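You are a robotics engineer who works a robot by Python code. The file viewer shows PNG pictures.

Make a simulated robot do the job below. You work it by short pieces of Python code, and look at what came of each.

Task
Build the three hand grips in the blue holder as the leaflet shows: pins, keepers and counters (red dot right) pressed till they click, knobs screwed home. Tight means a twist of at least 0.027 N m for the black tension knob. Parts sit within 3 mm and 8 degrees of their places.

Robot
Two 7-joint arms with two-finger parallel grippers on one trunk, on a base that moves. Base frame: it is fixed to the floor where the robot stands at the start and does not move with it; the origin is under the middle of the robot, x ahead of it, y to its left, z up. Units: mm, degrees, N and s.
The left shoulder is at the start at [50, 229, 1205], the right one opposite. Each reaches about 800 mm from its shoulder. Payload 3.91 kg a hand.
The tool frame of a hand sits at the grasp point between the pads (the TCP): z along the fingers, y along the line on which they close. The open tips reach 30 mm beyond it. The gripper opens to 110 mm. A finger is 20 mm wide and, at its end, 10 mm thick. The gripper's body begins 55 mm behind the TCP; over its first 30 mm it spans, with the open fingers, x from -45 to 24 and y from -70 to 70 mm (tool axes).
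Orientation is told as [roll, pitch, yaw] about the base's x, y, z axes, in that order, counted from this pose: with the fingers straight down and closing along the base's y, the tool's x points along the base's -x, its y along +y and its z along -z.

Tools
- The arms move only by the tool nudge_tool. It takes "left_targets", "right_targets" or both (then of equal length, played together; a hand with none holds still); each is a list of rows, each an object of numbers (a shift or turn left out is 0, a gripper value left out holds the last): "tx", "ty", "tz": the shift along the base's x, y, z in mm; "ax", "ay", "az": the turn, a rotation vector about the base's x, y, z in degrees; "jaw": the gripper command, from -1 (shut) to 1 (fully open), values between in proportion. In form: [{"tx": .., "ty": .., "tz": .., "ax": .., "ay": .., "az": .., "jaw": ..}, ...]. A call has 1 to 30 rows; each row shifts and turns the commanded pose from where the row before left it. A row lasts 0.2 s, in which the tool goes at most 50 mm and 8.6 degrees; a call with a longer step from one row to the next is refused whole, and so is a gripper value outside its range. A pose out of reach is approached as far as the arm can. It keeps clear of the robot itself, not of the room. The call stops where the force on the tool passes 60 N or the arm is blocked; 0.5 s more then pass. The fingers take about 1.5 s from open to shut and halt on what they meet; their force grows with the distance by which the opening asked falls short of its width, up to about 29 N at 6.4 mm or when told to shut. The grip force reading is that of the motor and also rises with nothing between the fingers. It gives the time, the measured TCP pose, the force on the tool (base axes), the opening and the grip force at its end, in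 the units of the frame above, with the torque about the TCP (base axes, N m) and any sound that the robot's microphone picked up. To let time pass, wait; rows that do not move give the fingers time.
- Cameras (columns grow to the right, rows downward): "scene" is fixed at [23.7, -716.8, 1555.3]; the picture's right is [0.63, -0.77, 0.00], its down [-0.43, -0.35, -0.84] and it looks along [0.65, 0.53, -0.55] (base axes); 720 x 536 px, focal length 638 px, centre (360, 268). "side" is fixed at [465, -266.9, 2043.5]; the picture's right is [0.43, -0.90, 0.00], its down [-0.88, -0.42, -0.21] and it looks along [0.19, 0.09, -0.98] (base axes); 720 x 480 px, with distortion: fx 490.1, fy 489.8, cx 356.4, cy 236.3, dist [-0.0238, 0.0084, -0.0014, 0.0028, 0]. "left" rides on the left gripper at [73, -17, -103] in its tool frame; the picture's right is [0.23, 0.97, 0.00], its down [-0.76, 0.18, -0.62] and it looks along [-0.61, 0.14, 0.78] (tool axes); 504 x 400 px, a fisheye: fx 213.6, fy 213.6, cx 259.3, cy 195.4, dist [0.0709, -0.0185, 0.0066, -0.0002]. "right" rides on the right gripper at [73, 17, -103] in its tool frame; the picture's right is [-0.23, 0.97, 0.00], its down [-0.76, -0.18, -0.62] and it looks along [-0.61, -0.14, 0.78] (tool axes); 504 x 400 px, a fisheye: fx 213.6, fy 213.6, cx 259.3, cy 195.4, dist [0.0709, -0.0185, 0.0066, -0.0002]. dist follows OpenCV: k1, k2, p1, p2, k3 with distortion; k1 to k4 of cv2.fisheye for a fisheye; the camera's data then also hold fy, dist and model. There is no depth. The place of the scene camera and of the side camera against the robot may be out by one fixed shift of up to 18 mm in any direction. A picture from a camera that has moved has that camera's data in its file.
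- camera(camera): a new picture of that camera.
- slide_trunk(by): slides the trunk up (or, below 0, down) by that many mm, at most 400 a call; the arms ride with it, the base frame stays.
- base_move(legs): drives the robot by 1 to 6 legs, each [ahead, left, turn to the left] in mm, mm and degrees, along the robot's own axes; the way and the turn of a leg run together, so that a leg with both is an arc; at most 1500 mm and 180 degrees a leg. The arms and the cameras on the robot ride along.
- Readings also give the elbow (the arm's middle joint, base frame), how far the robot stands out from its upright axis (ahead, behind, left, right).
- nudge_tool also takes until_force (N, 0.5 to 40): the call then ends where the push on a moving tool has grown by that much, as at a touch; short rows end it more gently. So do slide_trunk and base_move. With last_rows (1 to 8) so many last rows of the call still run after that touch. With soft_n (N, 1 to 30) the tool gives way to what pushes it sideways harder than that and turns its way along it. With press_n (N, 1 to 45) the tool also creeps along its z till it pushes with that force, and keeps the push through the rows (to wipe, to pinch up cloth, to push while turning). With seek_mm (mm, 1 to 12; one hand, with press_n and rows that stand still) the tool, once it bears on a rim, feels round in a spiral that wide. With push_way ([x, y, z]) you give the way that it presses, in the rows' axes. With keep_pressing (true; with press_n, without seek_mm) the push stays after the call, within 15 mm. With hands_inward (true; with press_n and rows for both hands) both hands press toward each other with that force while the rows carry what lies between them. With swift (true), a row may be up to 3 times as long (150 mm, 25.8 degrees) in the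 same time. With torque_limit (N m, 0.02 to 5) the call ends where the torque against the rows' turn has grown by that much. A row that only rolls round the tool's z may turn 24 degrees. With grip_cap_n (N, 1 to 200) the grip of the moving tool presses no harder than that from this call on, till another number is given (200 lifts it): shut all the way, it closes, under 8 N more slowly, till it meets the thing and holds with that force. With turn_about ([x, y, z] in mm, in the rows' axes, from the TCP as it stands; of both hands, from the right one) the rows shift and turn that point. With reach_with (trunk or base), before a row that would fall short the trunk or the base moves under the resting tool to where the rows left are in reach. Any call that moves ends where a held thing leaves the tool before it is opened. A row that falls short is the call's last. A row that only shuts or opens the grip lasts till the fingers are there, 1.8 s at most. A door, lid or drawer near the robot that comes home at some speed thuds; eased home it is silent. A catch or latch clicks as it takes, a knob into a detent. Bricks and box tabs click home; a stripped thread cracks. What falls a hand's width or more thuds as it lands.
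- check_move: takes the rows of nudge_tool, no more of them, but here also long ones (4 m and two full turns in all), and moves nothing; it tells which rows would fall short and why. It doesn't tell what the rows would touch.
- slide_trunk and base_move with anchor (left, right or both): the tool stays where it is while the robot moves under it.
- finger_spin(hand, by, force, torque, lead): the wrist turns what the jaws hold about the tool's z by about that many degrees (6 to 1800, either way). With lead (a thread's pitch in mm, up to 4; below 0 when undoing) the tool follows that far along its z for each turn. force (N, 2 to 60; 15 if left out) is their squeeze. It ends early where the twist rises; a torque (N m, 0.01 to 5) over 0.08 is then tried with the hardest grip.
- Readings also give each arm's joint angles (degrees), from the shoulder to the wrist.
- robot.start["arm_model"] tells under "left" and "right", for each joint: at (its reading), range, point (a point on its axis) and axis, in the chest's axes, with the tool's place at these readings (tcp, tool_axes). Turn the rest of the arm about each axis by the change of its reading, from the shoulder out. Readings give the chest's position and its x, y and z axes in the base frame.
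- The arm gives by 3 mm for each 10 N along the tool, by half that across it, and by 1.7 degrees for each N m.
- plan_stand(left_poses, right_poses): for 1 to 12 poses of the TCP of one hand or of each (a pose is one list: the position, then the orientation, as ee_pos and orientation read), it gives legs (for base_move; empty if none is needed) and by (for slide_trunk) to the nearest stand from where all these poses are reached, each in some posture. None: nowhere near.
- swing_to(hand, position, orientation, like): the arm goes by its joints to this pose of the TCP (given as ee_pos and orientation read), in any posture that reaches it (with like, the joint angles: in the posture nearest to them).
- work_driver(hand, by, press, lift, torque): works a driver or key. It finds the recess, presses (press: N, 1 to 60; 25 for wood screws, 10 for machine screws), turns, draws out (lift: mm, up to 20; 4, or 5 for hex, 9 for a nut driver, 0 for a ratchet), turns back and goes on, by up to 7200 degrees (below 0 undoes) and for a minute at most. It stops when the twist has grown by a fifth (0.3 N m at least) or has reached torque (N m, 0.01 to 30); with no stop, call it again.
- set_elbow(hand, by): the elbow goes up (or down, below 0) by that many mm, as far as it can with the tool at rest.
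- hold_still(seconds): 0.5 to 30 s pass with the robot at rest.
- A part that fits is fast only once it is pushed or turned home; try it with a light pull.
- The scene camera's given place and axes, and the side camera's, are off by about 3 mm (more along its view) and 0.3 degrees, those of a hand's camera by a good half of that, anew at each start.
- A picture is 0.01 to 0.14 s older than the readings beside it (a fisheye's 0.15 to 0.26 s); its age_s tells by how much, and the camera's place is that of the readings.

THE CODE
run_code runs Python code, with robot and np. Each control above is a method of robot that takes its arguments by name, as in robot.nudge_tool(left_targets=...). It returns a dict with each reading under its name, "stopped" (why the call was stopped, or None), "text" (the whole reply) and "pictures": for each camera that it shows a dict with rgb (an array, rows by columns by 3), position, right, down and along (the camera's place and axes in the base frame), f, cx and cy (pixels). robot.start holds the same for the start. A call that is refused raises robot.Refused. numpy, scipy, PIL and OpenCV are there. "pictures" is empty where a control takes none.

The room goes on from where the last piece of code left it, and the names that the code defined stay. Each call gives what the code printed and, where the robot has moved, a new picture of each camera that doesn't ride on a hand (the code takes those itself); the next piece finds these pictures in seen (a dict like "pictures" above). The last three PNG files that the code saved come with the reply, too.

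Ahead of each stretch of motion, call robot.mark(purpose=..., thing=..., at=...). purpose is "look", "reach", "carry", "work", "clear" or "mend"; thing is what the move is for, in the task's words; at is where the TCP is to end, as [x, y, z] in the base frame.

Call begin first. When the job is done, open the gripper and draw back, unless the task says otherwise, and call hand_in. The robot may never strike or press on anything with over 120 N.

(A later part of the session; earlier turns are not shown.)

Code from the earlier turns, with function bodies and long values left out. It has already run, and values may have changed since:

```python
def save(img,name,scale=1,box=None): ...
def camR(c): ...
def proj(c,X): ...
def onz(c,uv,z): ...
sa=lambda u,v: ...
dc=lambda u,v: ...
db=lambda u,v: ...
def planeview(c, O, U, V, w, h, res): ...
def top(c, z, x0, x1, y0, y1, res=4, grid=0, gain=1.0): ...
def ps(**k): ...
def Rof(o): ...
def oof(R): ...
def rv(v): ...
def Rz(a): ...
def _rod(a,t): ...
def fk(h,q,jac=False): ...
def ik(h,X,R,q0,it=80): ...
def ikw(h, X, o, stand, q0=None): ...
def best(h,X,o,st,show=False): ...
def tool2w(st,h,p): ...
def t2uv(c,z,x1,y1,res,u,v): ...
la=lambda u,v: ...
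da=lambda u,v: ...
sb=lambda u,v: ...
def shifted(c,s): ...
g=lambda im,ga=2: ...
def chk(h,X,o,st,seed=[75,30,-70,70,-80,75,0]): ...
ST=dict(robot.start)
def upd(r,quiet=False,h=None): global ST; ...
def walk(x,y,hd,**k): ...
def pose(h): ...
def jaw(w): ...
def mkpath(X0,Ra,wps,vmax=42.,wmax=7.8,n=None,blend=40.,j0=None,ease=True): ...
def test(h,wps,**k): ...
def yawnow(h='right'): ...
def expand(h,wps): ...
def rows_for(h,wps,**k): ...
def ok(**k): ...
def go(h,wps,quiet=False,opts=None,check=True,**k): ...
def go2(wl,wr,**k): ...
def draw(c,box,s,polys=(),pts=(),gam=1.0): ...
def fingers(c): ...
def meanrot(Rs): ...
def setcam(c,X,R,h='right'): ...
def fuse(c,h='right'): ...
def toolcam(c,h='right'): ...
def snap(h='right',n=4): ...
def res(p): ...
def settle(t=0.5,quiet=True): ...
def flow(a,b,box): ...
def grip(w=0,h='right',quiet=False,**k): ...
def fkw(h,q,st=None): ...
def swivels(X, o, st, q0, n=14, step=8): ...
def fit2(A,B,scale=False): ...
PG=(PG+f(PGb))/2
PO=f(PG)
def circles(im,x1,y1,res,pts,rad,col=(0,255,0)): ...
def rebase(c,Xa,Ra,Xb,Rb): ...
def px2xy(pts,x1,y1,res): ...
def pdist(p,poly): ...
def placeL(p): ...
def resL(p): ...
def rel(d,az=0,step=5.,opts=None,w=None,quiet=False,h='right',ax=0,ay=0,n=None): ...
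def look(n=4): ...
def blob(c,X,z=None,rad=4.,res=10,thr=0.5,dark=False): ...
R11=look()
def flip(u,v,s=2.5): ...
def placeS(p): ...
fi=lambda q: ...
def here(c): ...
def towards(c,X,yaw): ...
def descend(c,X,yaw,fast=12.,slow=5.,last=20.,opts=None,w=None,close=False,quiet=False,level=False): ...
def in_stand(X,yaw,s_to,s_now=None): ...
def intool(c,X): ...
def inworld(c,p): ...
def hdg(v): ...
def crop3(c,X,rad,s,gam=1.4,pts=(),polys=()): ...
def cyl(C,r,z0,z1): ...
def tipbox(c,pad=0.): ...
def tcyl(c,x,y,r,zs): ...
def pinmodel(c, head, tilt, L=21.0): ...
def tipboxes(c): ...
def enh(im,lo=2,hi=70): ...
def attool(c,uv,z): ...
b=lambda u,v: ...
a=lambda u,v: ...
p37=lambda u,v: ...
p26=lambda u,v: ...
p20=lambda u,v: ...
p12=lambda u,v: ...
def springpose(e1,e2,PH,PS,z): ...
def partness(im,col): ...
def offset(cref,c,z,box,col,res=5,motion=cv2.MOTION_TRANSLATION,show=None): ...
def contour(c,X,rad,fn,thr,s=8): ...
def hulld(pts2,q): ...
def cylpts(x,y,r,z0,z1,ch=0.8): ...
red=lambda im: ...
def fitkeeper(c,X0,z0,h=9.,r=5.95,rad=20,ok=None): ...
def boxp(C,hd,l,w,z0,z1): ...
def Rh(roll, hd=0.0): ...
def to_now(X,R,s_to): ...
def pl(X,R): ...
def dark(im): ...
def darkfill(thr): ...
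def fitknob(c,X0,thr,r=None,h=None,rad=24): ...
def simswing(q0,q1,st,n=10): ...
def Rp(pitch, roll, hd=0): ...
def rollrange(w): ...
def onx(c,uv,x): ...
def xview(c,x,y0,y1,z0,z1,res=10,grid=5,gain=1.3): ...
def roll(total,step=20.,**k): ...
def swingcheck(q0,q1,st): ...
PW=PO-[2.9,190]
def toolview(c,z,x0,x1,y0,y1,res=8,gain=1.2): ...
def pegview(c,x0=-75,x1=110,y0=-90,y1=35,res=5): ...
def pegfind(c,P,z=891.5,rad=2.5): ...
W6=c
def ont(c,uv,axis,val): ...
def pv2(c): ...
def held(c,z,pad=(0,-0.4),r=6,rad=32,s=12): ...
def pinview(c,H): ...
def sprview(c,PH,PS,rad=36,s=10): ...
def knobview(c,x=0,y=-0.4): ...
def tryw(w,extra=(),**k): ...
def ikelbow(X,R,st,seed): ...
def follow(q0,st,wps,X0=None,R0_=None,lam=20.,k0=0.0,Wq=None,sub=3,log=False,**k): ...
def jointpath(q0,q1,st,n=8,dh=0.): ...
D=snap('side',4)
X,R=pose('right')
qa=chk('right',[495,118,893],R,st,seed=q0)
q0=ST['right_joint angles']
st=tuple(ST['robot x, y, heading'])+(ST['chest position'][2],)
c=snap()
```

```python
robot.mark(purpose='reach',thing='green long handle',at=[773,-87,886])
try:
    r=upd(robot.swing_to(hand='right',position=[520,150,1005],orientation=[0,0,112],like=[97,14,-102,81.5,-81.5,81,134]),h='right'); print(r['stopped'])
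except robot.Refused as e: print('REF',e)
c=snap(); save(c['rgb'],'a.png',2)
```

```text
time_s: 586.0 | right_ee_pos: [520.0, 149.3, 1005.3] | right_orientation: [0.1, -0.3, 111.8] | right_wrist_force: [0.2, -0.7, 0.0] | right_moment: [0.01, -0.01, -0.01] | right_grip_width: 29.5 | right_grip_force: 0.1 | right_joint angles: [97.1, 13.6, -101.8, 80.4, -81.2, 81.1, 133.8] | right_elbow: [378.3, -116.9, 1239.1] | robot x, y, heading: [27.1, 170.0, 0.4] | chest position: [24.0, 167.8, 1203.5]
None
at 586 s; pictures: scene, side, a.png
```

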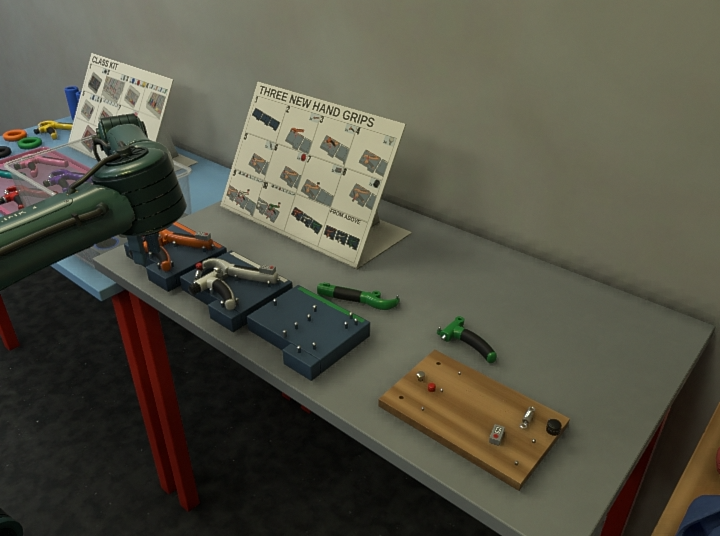

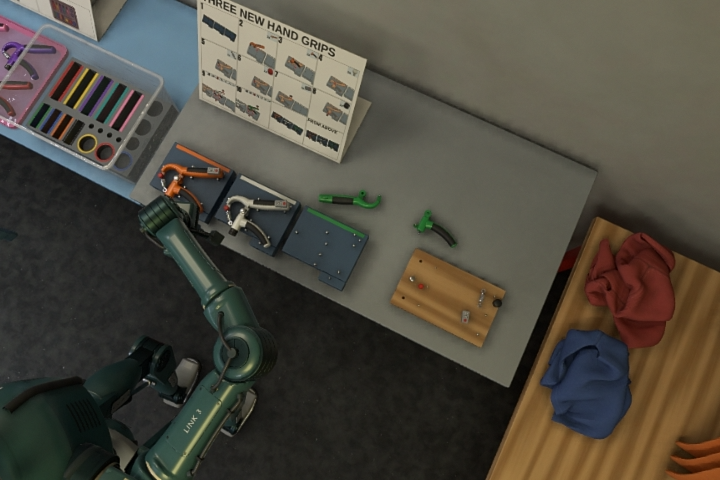

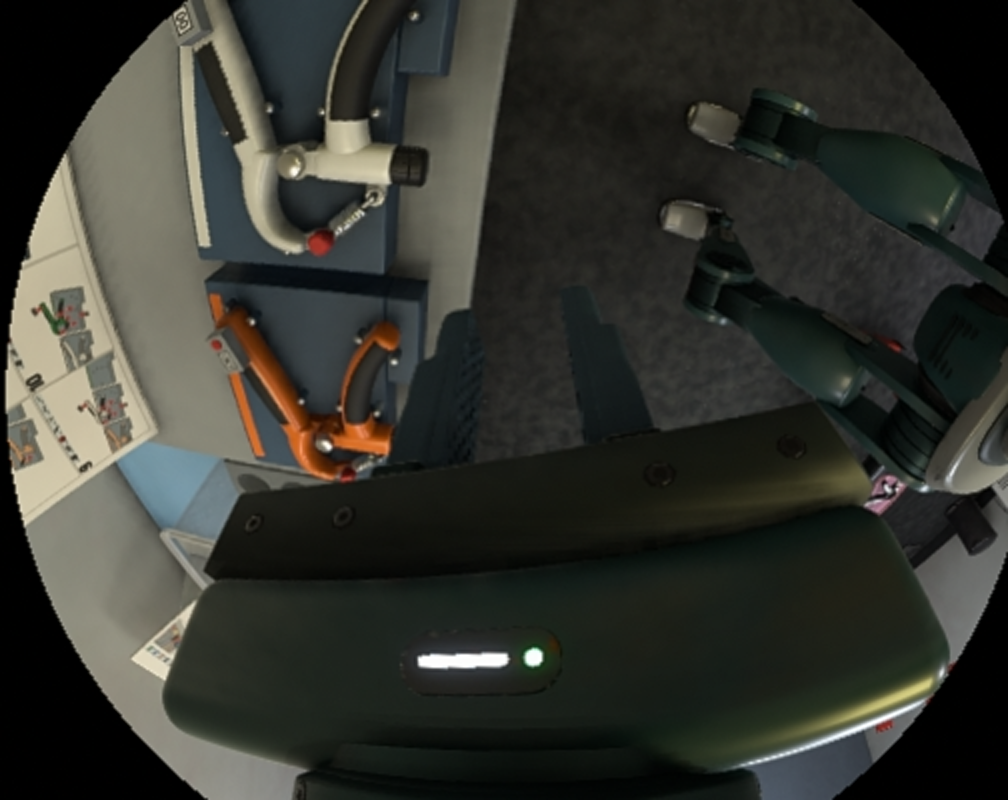

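```python
WF=c
im=top(c,893,555,720,10,180,res=5,grid=10,gain=1.3); im=circles(im,720,180,5,PW,2.5)
save(im,'b.png')
r=walk(250,-40,0)
c=look(); G1=c
im=top(c,868,730,850,-190,-10,res=7,grid=10,gain=1.3); save(im,'a.png')
```

```text
time_s: 588.9 | left_ee_pos: [609.0, 280.2, 1131.1] | left_orientation: [-0.2, 0.1, -21.4] | left_wrist_force: [0.5, 0.1, -0.9] | left_moment: [-0.04, 0.01, 0.0] | left_grip_width: 110.2 | left_grip_force: 0.0 | left_joint angles: [114.9, 75.5, -94.7, 118.8, -74.8, 103.9, -156.4] | left_elbow: [387.5, 472.1, 1243.9] | right_ee_pos: [746.1, -73.4, 1004.5] | right_orientation: [0.1, -0.3, 111.5] | right_wrist_force: [0.2, 0.1, 0.7] | right_moment: [0.0, -0.02, 0.0] | right_grip_width: 29.5 | right_grip_force: 0.0 | right_joint angles: [97.1, 13.6, -101.8, 80.4, -81.2, 81.1, 133.8] | right_elbow: [603.4, -335.3, 1236.8] | robot x, y, heading: [252.0, -54.0, 0.2] | chest position: [250.7, -52.7, 1203.6]
hand [ 746.63  -72.86 1005.04] [ -0.02  -0.3  111.45] F [-0.03, 0.03, 0.25]
at 589 s; pictures: scene, side, b.png, a.png
```

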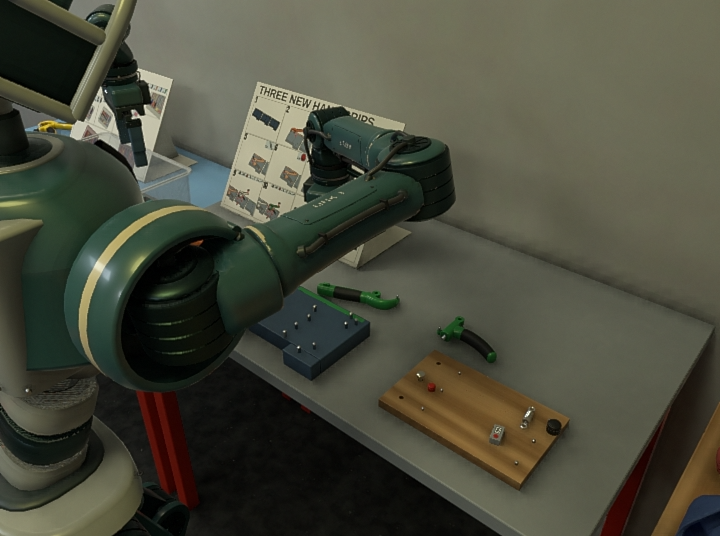

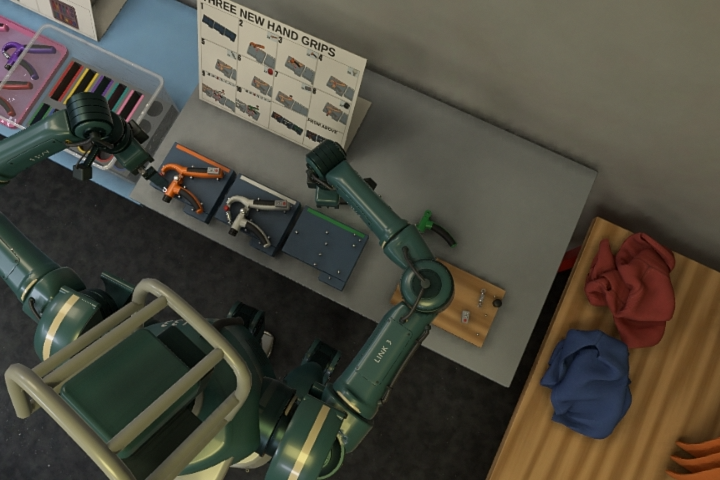

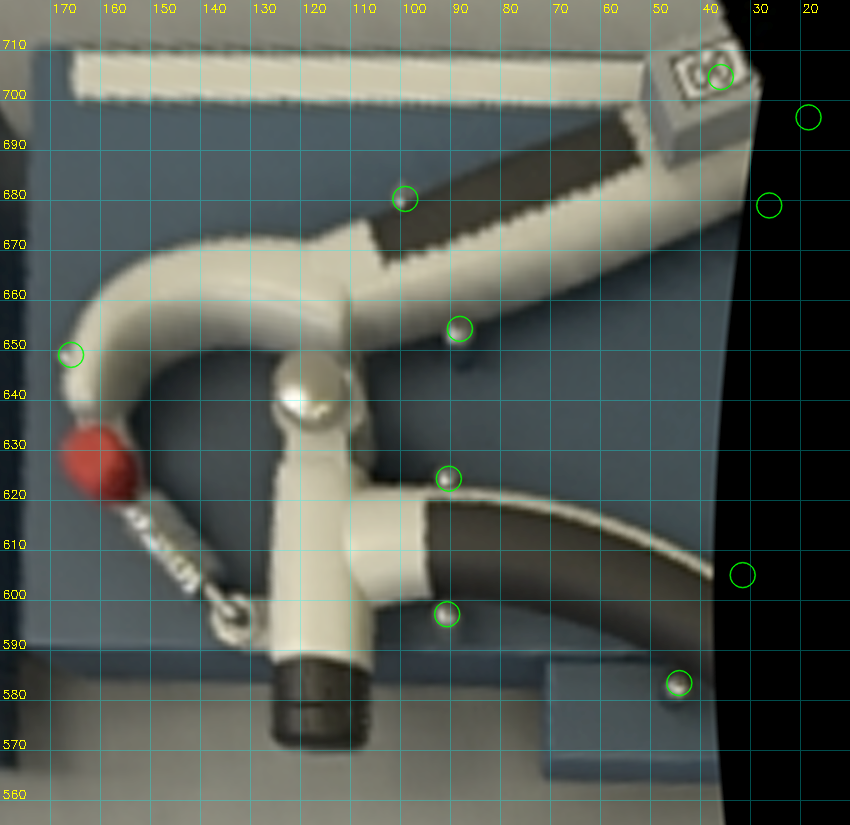

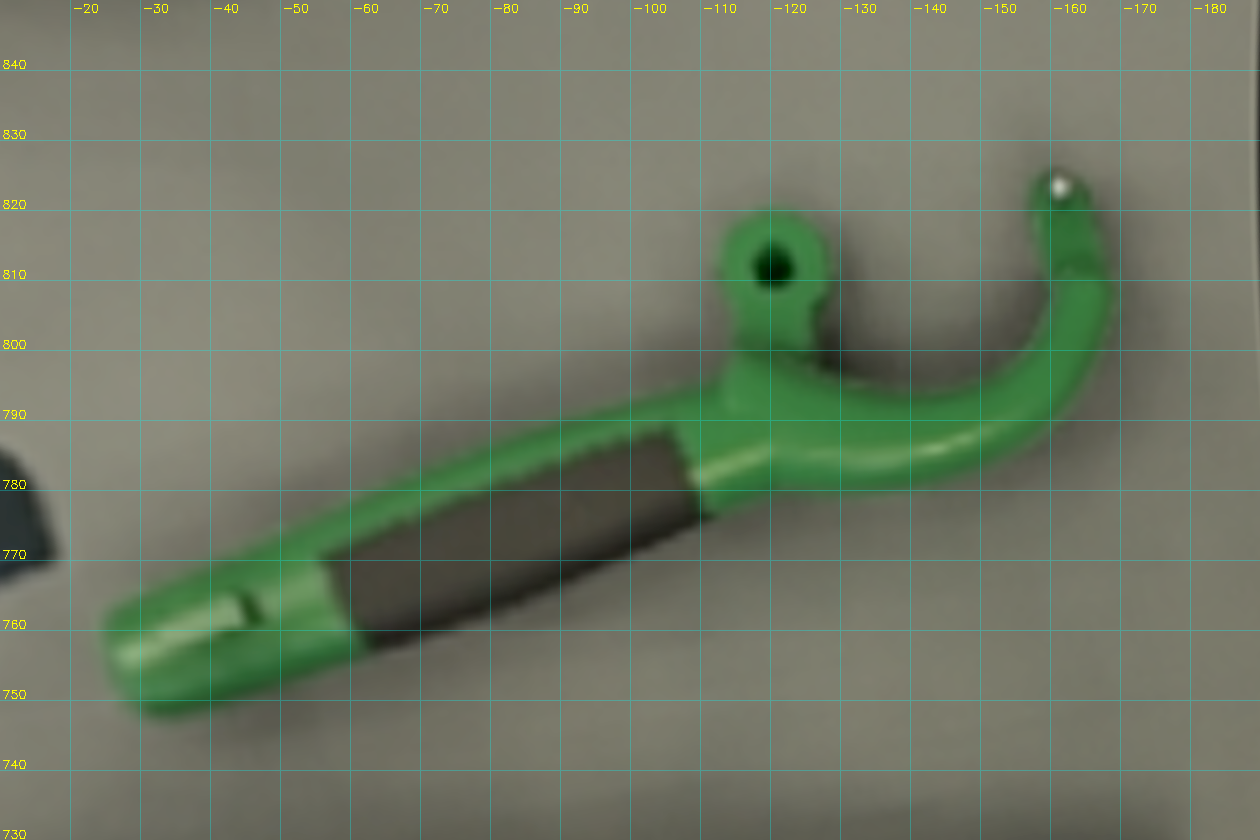

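```python
eye=onz(c,proj(c,[812.2,-120.4,868]),860); post=np.array([823.2,-161.3,868])
yaw=hdg(post-eye)+6.9-180; R=Rof([0,0,yaw]); GP=eye-R@[48.5,-21.6,0]; GP[2]=886
print(eye,yaw,GP)
robot.mark(purpose='reach',thing='green long handle',at=[float(v) for v in GP])
r=go('right',[(np.r_[GP[:2],925],[0,0,yaw],38)],vmax=24)
c=look(); G2=c
print(intool(c,eye),intool(c,post))
save(np.hstack([toolview(c,c['X'][2]-861,-70,100,-50,40,5)]),'a.png')
```

```text
[ 814.02 -119.52  860.  ] -250.70149563222353 [777.6  -80.89 886.  ]
time_s: 590.7 | right_ee_pos: [777.7, -81.2, 925.6] | right_orientation: [0.3, 0.2, 109.2] | right_wrist_force: [0.2, 1.1, 0.1] | right_moment: [-0.01, 0.01, 0.0] | right_grip_width: 37.6 | right_grip_force: 0.1 | right_joint angles: [88.6, 9.8, -105.4, 68.6, -85.4, 75.3, 129.0] | right_elbow: [608.9, -315.0, 1191.5] | right joints allow a turn about the tool's z of: [40.0, -300.0] | robot x, y, heading: [252.3, -54.2, 0.2] | chest position: [250.7, -52.6, 1203.7]
hand [777.64 -80.81 925.44] [  0.19   0.2  109.17] F [-0.07, 0.23, -0.04]
[ 48.28 -21.87  65.54] [ 90.79 -16.8   57.71]
at 591 s; pictures: scene, side, a.png
```

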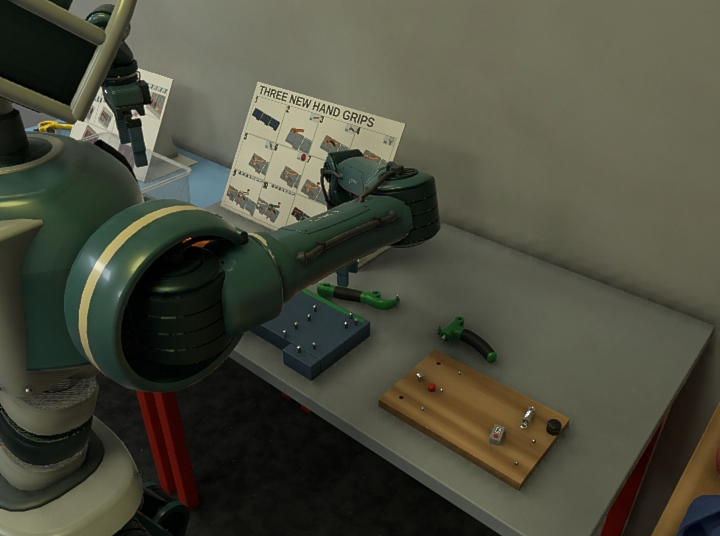

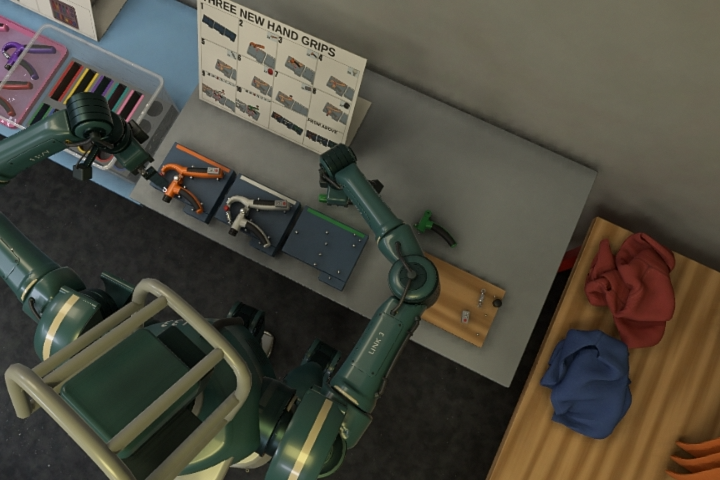

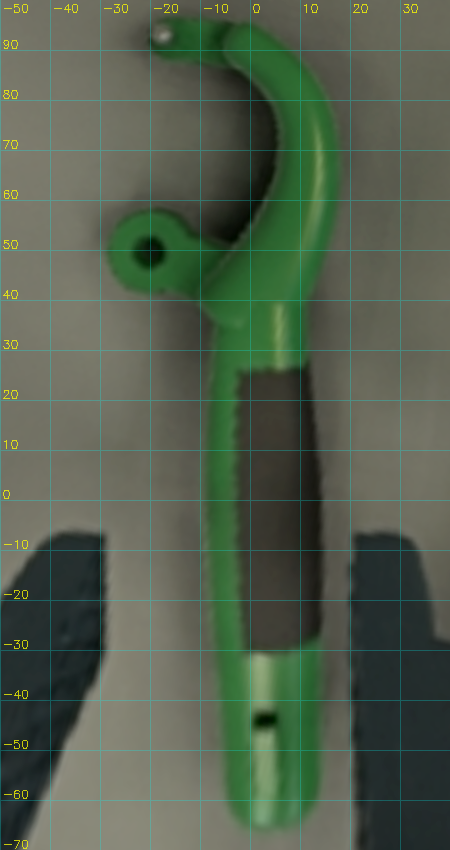

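```python
zt=c['X'][2]-861
eye=inworld(c,[49.6,-20.3,zt]); post=onz(c,proj(c,inworld(c,[93,-17.5,zt])),868)
yaw=hdg(post-eye)+6.9-180+0.2; R=Rof([0,0,yaw]); GP=eye-R@[48.5,-21.9,0]; GP[2]=886
print(eye,post,yaw,GP)
r=descend(c,GP,yaw,fast=12,slow=6,last=12,opts=dict(until_force=6)) if False else descend(c,GP,yaw,fast=12,slow=6,last=12)
c=snap(); print(c['X'],oof(c['R']))
r=grip(0)
c=look(); G3=c
save(np.hstack([toolview(c,c['X'][2]-861,-70,100,-50,40,5)]),'a.png')
```

```text
[ 812.97 -121.28  861.11] [ 823.02 -162.82  868.  ] -249.29535153560553 [775.34 -83.65 886.  ]
time_s: 592.4 | right_ee_pos: [774.6, -83.1, 887.1] | right_orientation: [0.0, 0.2, 110.7] | right_wrist_force: [-1.1, 0.0, 0.4] | right_moment: [0.02, 0.01, -0.02] | right_grip_width: 37.6 | right_grip_force: 0.0 | right_joint angles: [84.9, 9.7, -107.1, 67.8, -88.0, 71.5, 127.7] | right_elbow: [608.6, -318.4, 1172.8] | right joints allow a turn about the tool's z of: [40.0, -300.0] | robot x, y, heading: [252.3, -54.2, 0.2] | chest position: [250.7, -52.7, 1203.6]
[774.75 -83.5  887.09] [ -0.03   0.18 110.75]
time_s: 593.2 | right_ee_pos: [774.7, -83.1, 887.3] | right_orientation: [-0.1, 0.2, 110.7] | right_wrist_force: [-0.2, -0.1, 0.6] | right_mean force: [-0.03, -0.23, 0.28] | right_moment: [-0.03, 0.01, -0.02] | right_grip_width: 23.3 | right_grip_force: 29.0 | right_joint angles: [84.9, 9.7, -107.1, 67.7, -88.0, 71.5, 127.7] | right_elbow: [608.6, -318.4, 1172.8] | right joints allow a turn about the tool's z of: [40.0, -300.0] | robot x, y, heading: [252.3, -54.2, 0.2] | chest position: [250.7, -52.7, 1203.7]
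hand [774.91 -83.43 887.25] [ -0.1    0.18 110.75] F [0.33, 0.08, 0.46]
at 594 s; pictures: scene, side, a.png
```

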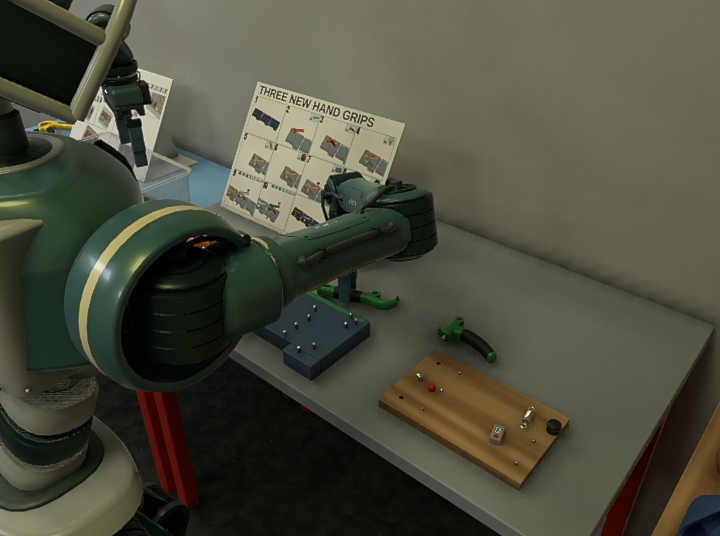

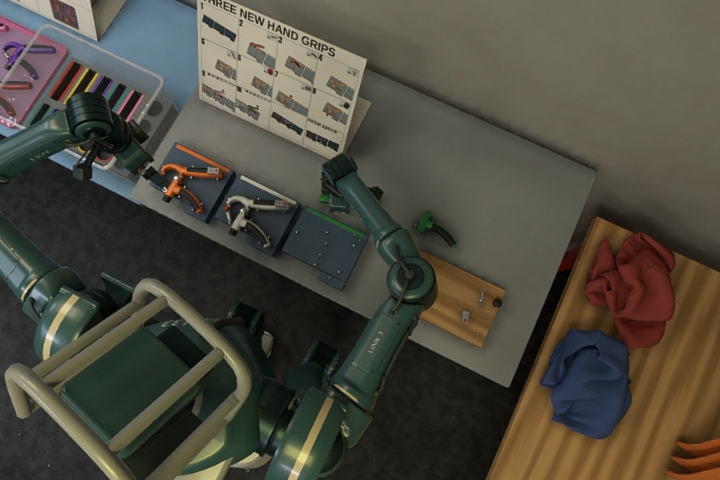

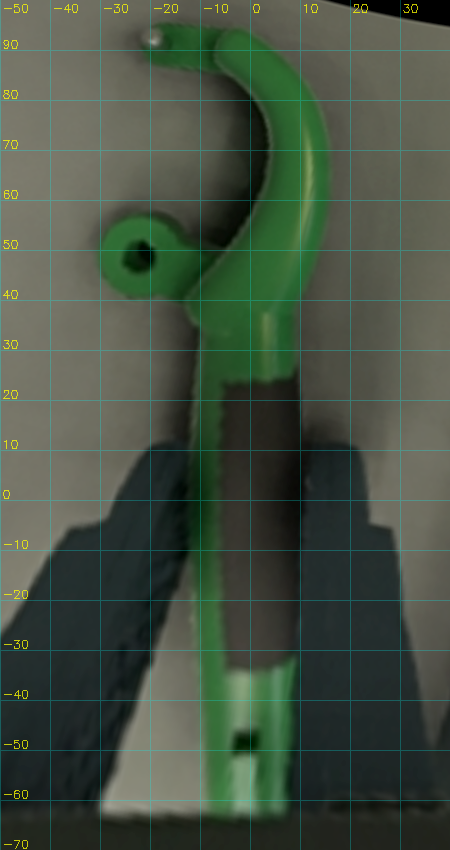

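```python
LP=np.array([670.7,-110.5,919.2])
robot.mark(purpose='carry',thing='green long handle',at=[float(v) for v in LP])
X=c['X']
w=[([X[0],X[1],925],[0,0,-249.3]),([X[0]-22,X[1]-6,960],[0,0,-228]),([LP[0]+18,LP[1]+4,962],[0,0,-100]),([LP[0],LP[1],945],[0,0,-68.5])]
test('right',w,vmax=30)
r=go('right',w,vmax=30)
c=look(); G4=c
P=[pegfind(c,p) for p in PG[:6]]
print(np.round(np.array(P)[:,:2]-PG[:6],1))
im=top(c,891.5,600,730,-190,0,res=6,grid=10,gain=1.3); im=circles(im,730,0,6,PG,2.5)
save(im,'a.png')
save(np.hstack([toolview(c,26.2,-70,100,-50,40,5),toolview(G3,26.2,-70,100,-50,40,5),toolview(W6,25.4,-70,100,-50,40,5)]),'b.png')
print(W6['X'],oof(W6['R']),R11['X'],oof(R11['R']))
```

```text
26 rows: every row is in reach
time_s: 599.3 | right_ee_pos: [673.5, -112.2, 944.2] | right_orientation: [0.0, -0.1, -68.5] | right_wrist_force: [-0.2, -0.1, -0.7] | right_moment: [-0.01, 0.02, 0.02] | right_grip_width: 23.2 | right_grip_force: 29.1 | right_joint angles: [90.6, 24.1, -104.1, 101.8, -92.4, 76.4, -33.7] | right_elbow: [589.8, -389.4, 1206.5] | right joints allow a turn about the tool's z of: [200.0, -130.0] | robot x, y, heading: [252.3, -54.2, 0.2] | chest position: [250.1, -53.2, 1207.9]
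hand [ 673.64 -111.38  943.91] [ -0.03  -0.16 -68.59] F [-0.01, 0.08, -0.78]
[[ 1.1  0.9]
 [ 0.8  0.2]
 [-0.3  0. ]
 [-0.8 -0.9]
 [-2.4 -0.5]
 [ 1.5  2. ]]
[674.55  78.86 918.28] [ -0.38  -0.28 -68.55] [676.13 267.72 917.33] [  0.06   0.02 -68.39]
at 600 s; pictures: scene, side, a.png, b.png
```

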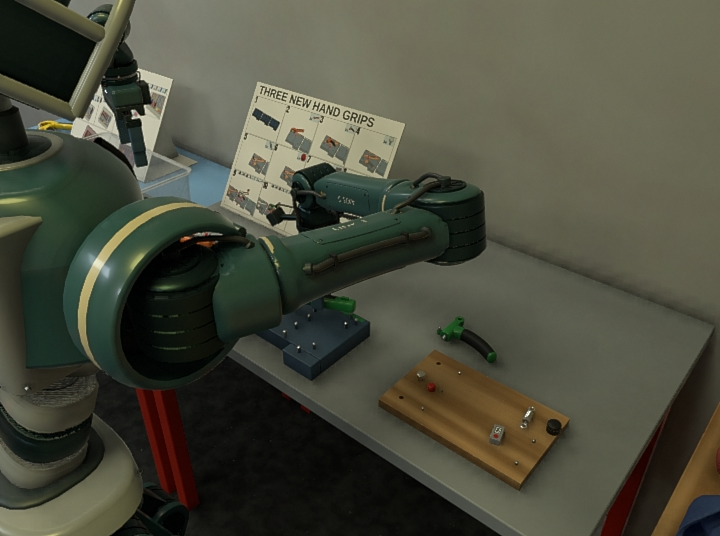

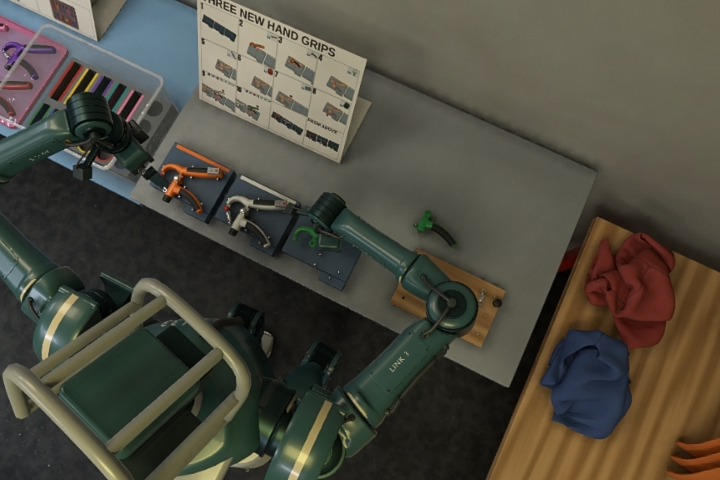

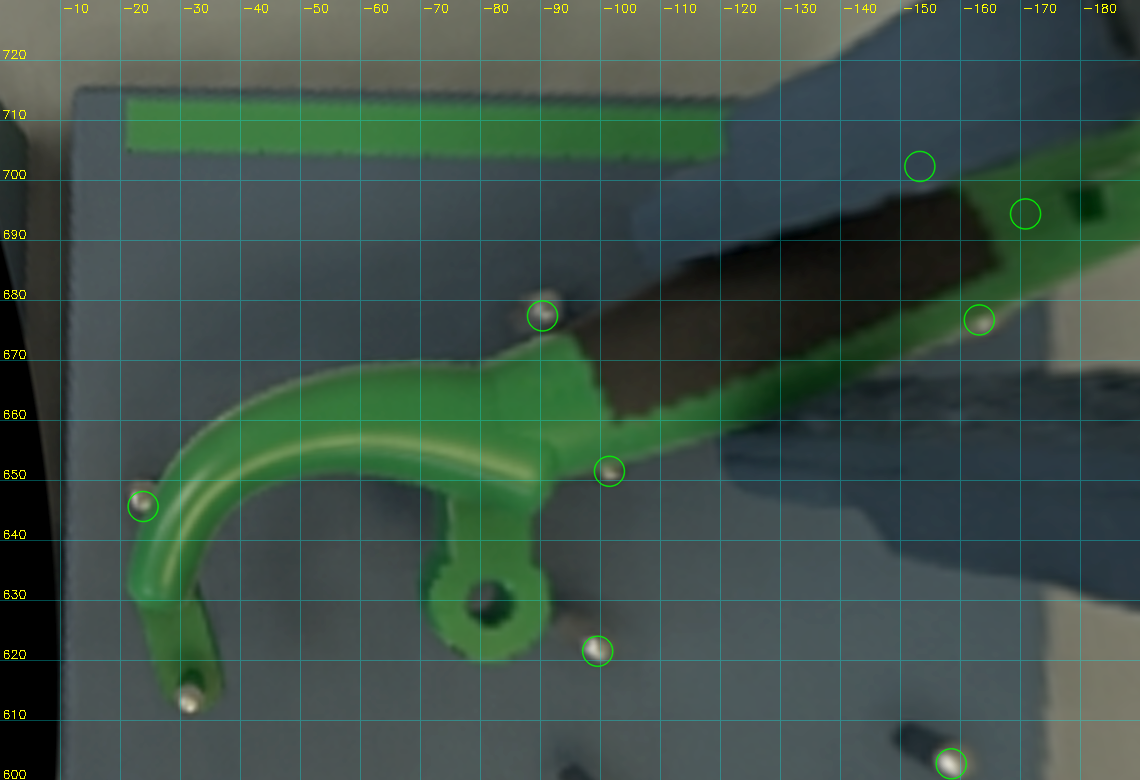

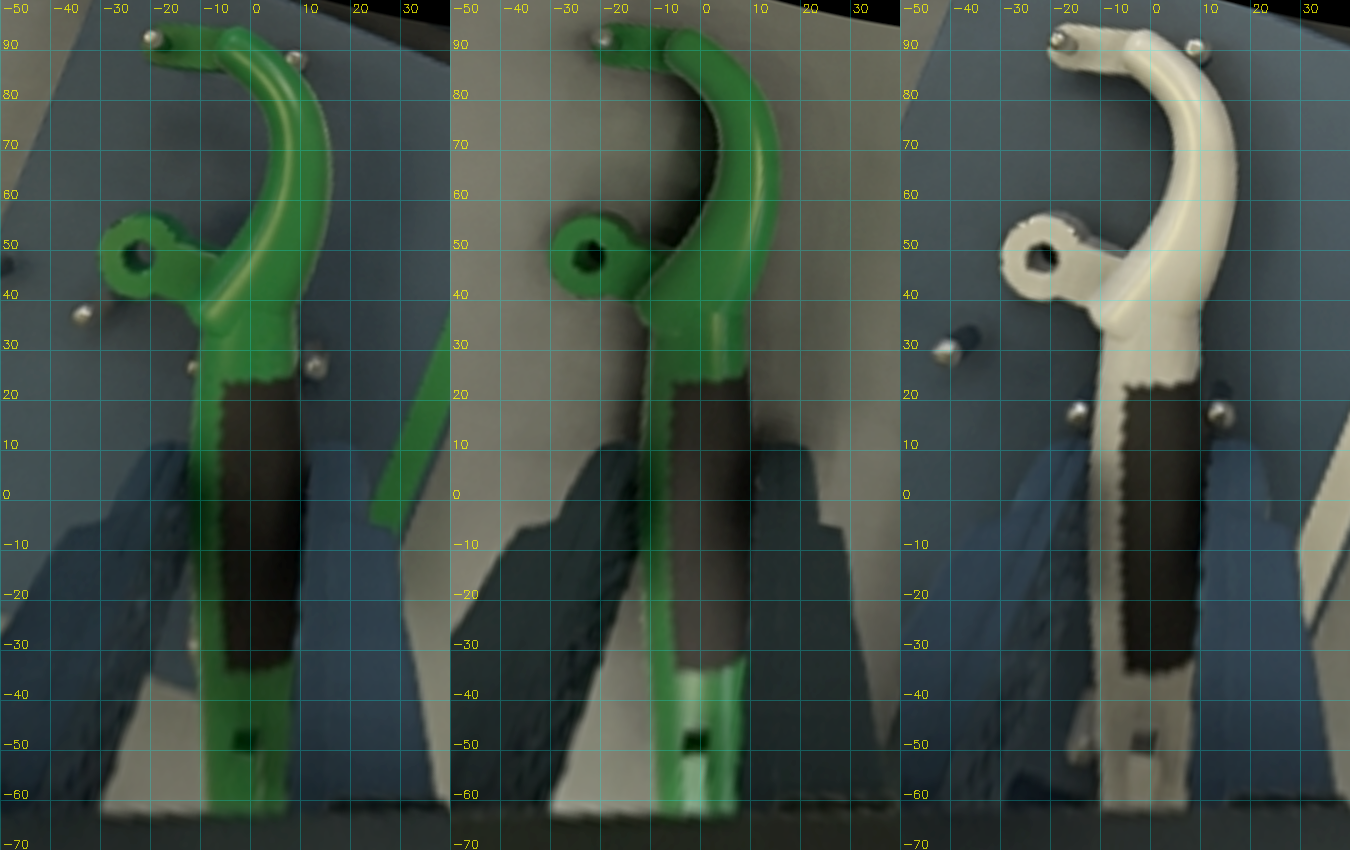

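```python
def pegs_tool(c,PP,idx): return np.array([intool(c,pegfind(c,PP[i]))[:2] for i in idx])
idx=[0,1,2]
tw=pegs_tool(W6,PW,idx); to=pegs_tool(R11,PO,idx); tg=pegs_tool(c,PG,idx)
print(tw,to,tg)
want=(tw+to)/2
dt=(tg-want); print(dt,dt.mean(0))
d=c['R']@np.r_[dt.mean(0),0]; print(d)
T=c['X']+d; T[2]=931.3; print(T)
r=descend(c,T,-68.5-0.3,fast=6,slow=4,last=4)
c=look(); G5=c
tg=pegs_tool(c,PG,idx); print(tg-want)
save(np.hstack([pegview(c),pegview(W6)]),'a.png')
```

```text
[[ 91.09   8.8 ]
 [ 17.81  13.63]
 [ 17.71 -14.65]] [[ 92.24  10.27]
 [ 18.58  14.74]
 [ 18.27 -13.88]] [[ 92.37   7.33]
 [ 18.26  12.06]
 [ 17.54 -17.22]]
[[ 0.7  -2.21]
 [ 0.06 -2.13]
 [-0.45 -2.95]] [ 0.1  -2.43]
[-2.3  -0.79  0.  ]
[ 671.34 -112.18  931.3 ]
time_s: 600.9 | right_ee_pos: [668.5, -111.0, 930.6] | right_orientation: [0.0, -0.1, -68.6] | right_wrist_force: [-0.7, 0.3, -0.1] | right_moment: [0.0, -0.03, 0.01] | right_grip_width: 23.2 | right_grip_force: 28.9 | right_joint angles: [89.3, 24.2, -105.0, 102.1, -93.9, 75.3, -33.0] | right_elbow: [591.1, -390.6, 1197.2] | right joints allow a turn about the tool's z of: [200.0, -140.0] | robot x, y, heading: [252.3, -54.2, 0.2] | chest position: [250.1, -53.1, 1207.9]
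hand [ 669.2  -111.94  930.51] [ -0.05  -0.16 -68.62] F [0.12, -0.13, -0.73]
[[ 0.13  1.45]
 [ 0.46  1.84]
 [-0.53  0.83]]
at 601 s; pictures: scene, side, a.png
```

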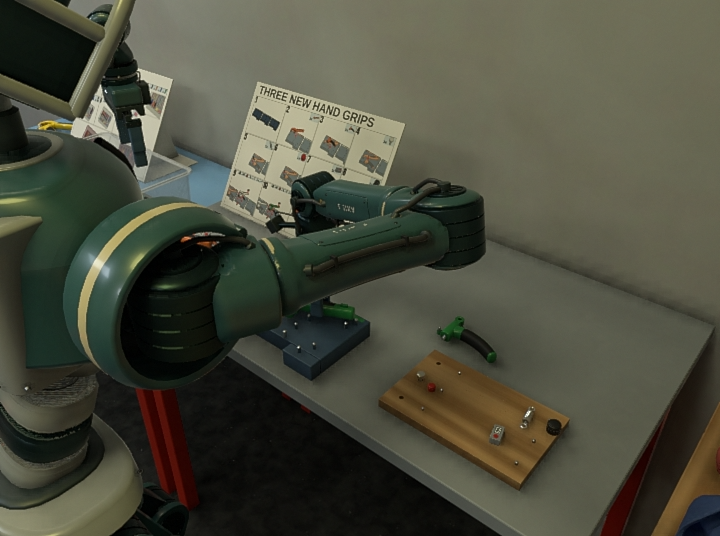

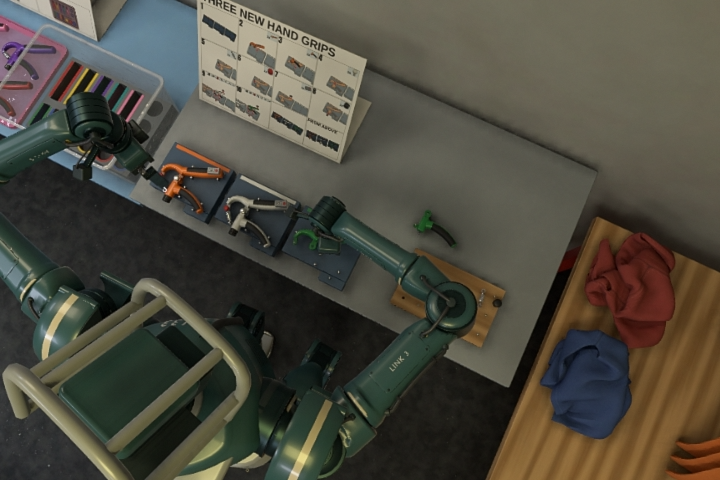

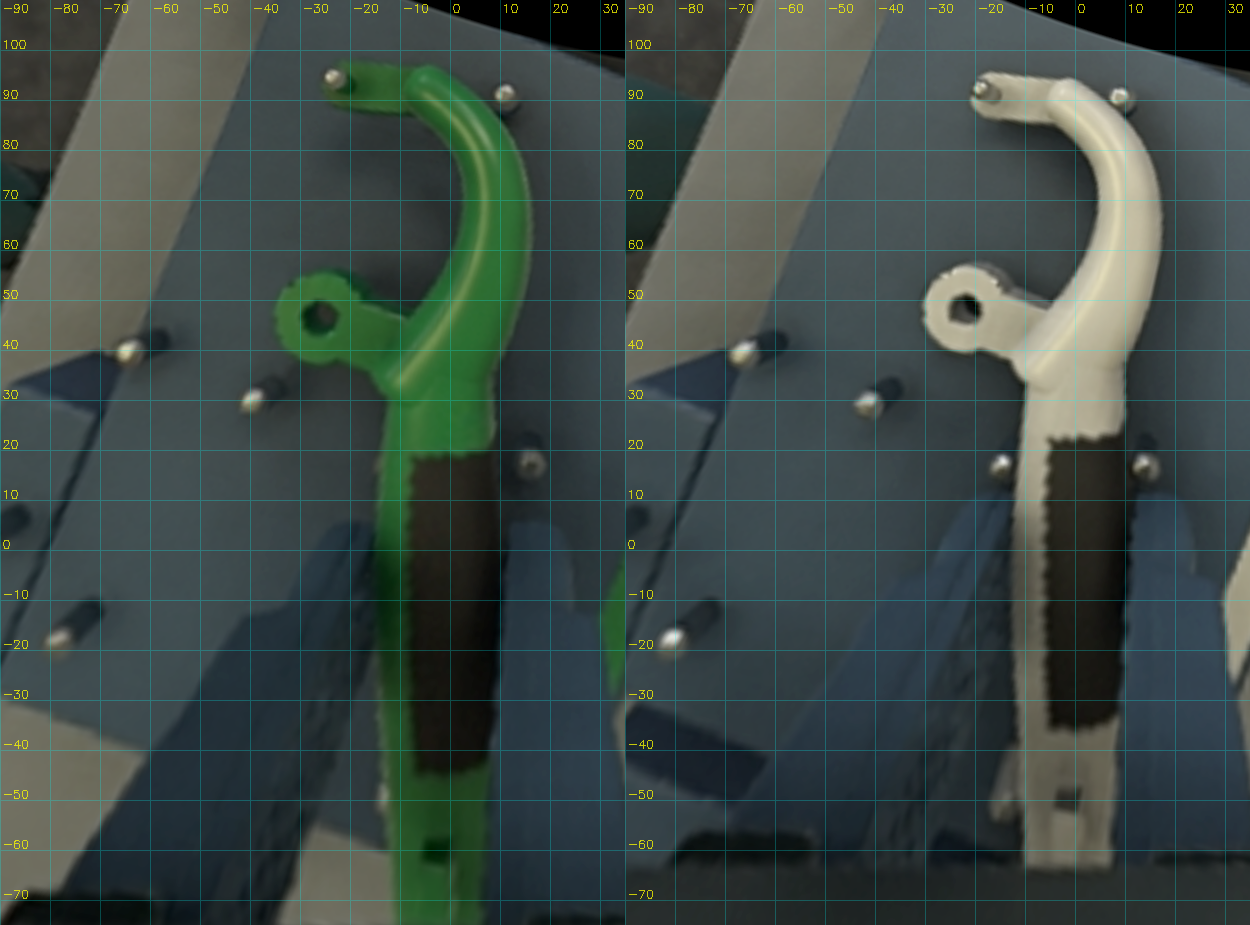

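```python
d=c['R']@np.array([0.2,1.9,0]); print(d)
r=upd(robot.nudge_tool(right_targets=[dict(tx=float(d[0]),ty=float(d[1]),tz=-1.0,az=-0.2),dict(tz=-1.5)],until_force=3),h='right')
c=snap(); tg=pegs_tool(c,PG,idx); print(c['X'],tg-want)
if np.abs((tg-want)[:2].mean(0)).max()<1.0:
    r=upd(robot.nudge_tool(right_targets=[dict(tz=-2.)]*6,until_force=3),h='right'); print(r['stopped'])
c=look(); G6=c
tg=pegs_tool(c,PG,idx); print(tg-want)
save(np.hstack([pegview(c),pegview(W6)]),'a.png')
```

```text
[ 1.7   0.88 -0.  ]
time_s: 602.1 | right_ee_pos: [671.9, -111.3, 927.3] | right_orientation: [0.0, 0.0, -68.7] | right_wrist_force: [-0.3, 0.6, -0.4] | right_moment: [-0.02, 0.0, -0.02] | right_grip_width: 23.3 | right_grip_force: 29.0 | right_joint angles: [89.1, 23.8, -105.0, 101.2, -94.0, 75.2, -33.4] | right_elbow: [593.0, -389.6, 1195.1] | right joints allow a turn about the tool's z of: [200.0, -130.0] | robot x, y, heading: [252.3, -54.2, 0.2] | chest position: [250.1, -53.1, 1207.9]
[ 671.89 -111.36  928.29] [[ 0.63 -0.62]
 [ 1.26 -0.86]
 [ 0.96 -0.73]]
time_s: 603.6 | right_ee_pos: [671.3, -110.7, 924.4] | right_orientation: [0.0, -0.4, -68.8] | right_wrist_force: [0.1, 0.5, 0.3] | right_moment: [-0.04, 0.0, 0.0] | right_grip_width: 23.3 | right_grip_force: 28.8 | right_joint angles: [89.9, 23.4, -106.6, 101.2, -93.6, 74.0, -33.0] | right_elbow: [594.4, -386.6, 1199.8] | right joints allow a turn about the tool's z of: [200.0, -140.0] | robot x, y, heading: [252.3, -54.2, 0.2] | chest position: [250.6, -51.9, 1205.6] | stopped in row 5 (right hand): the force on the tool changed by as much as was asked; the commanded pose now lies on the row's line, as far along as the tool got
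stopped in row 5 (right hand): the force on the tool changed by as much as was asked; the commanded pose now lies on the row's line, as far along as the tool got
hand [ 672.02 -110.15  923.58] [ -0.    -0.36 -68.76] F [0.04, -0.15, -0.74]
[[ 0.39 -1.34]
 [ 0.61 -0.72]
 [-0.02 -1.45]]
at 604 s; pictures: scene, side, a.png
```

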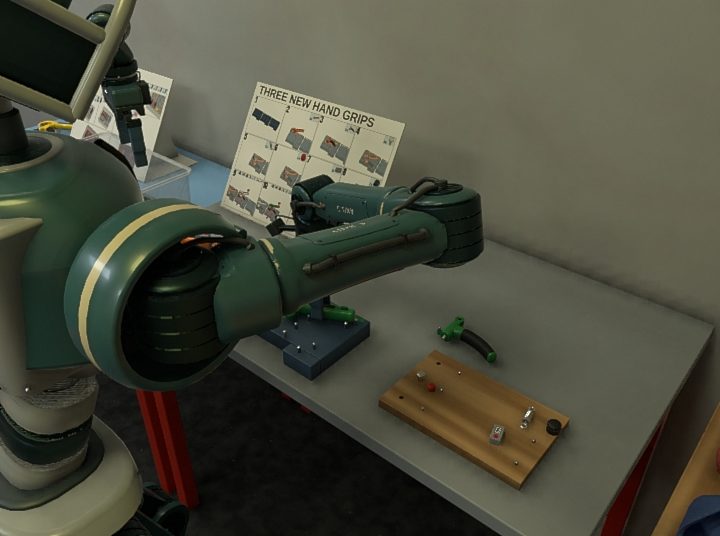

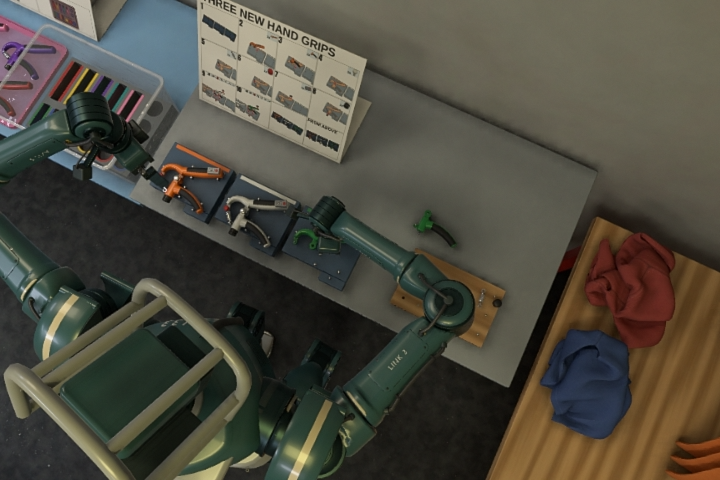

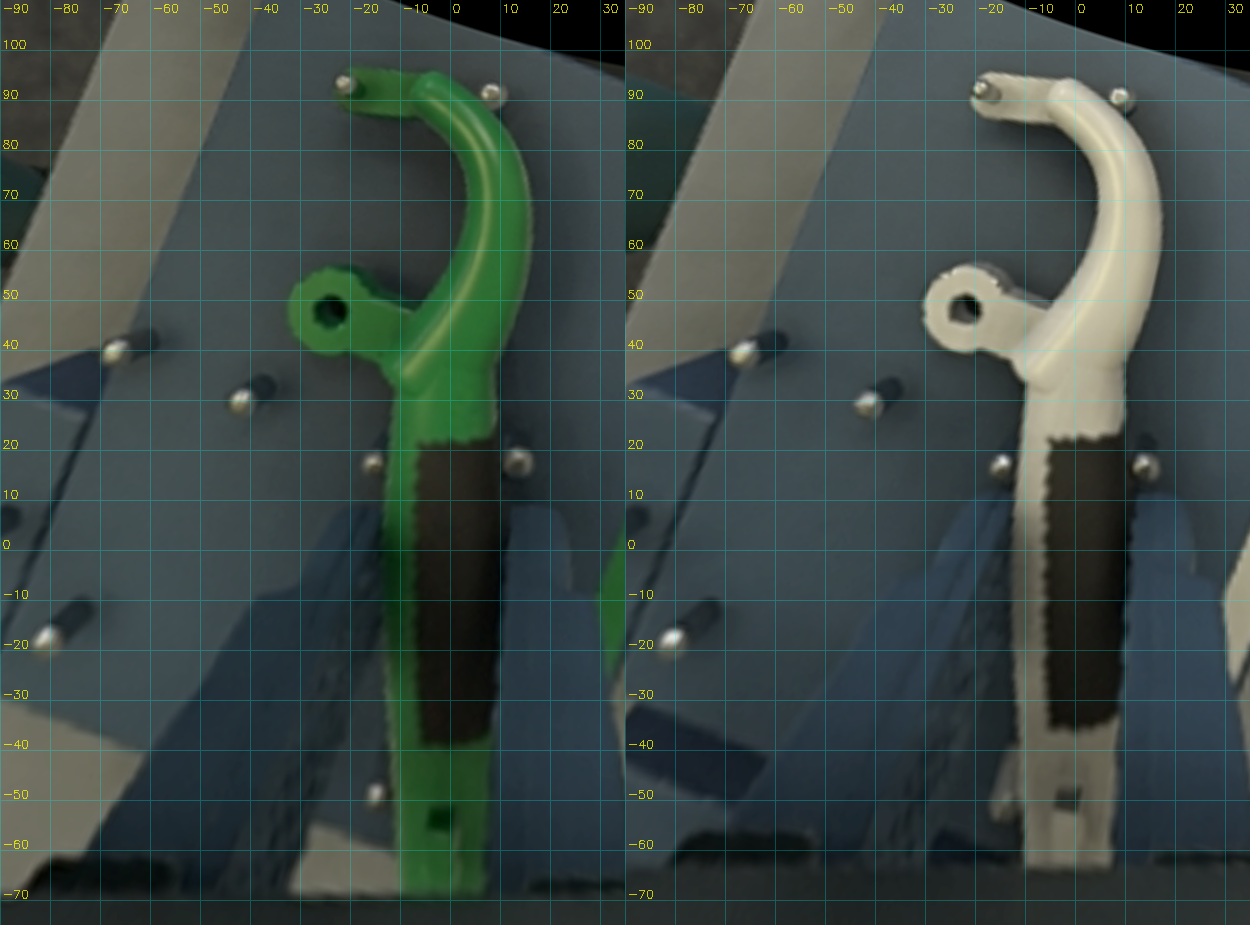

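```python
d=c['R']@np.array([0.2,-0.8,0]); print(d)
r=upd(robot.nudge_tool(right_targets=[dict(tx=float(d[0]),ty=float(d[1]),tz=-0.5)]+[dict(tz=-1.3)]*6,until_force=3),h='right'); print(r['stopped'])
c=look(); G7=c
tg=pegs_tool(c,PG,idx); print(tg-want)
save(np.hstack([pegview(c),pegview(W6)]),'a.png')
```

```text
[-0.82 -0.1  -0.  ]
time_s: 606.0 | right_ee_pos: [670.2, -111.7, 918.9] | right_orientation: [0.0, -0.3, -68.8] | right_wrist_force: [0.0, 0.7, 1.0] | right_moment: [0.03, 0.01, -0.01] | right_grip_width: 23.3 | right_grip_force: 29.1 | right_joint angles: [89.3, 23.5, -106.9, 101.3, -94.2, 73.5, -32.8] | right_elbow: [593.0, -386.6, 1193.2] | right joints allow a turn about the tool's z of: [200.0, -140.0] | robot x, y, heading: [252.3, -54.2, 0.2] | chest position: [250.6, -51.9, 1205.6] | stopped in row 7 (right hand): the force on the tool changed by as much as was asked; the commanded pose now lies on the row's line, as far along as the tool got
stopped in row 7 (right hand): the force on the tool changed by as much as was asked; the commanded pose now lies on the row's line, as far along as the tool got
hand [ 670.21 -111.82  918.95] [ -0.04  -0.3  -68.77] F [0.14, -0.22, 0.1]
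[[ 0.28  0.37]
 [ 0.49  0.46]
 [-0.12  0.49]]
at 606 s; pictures: scene, side, a.png
```

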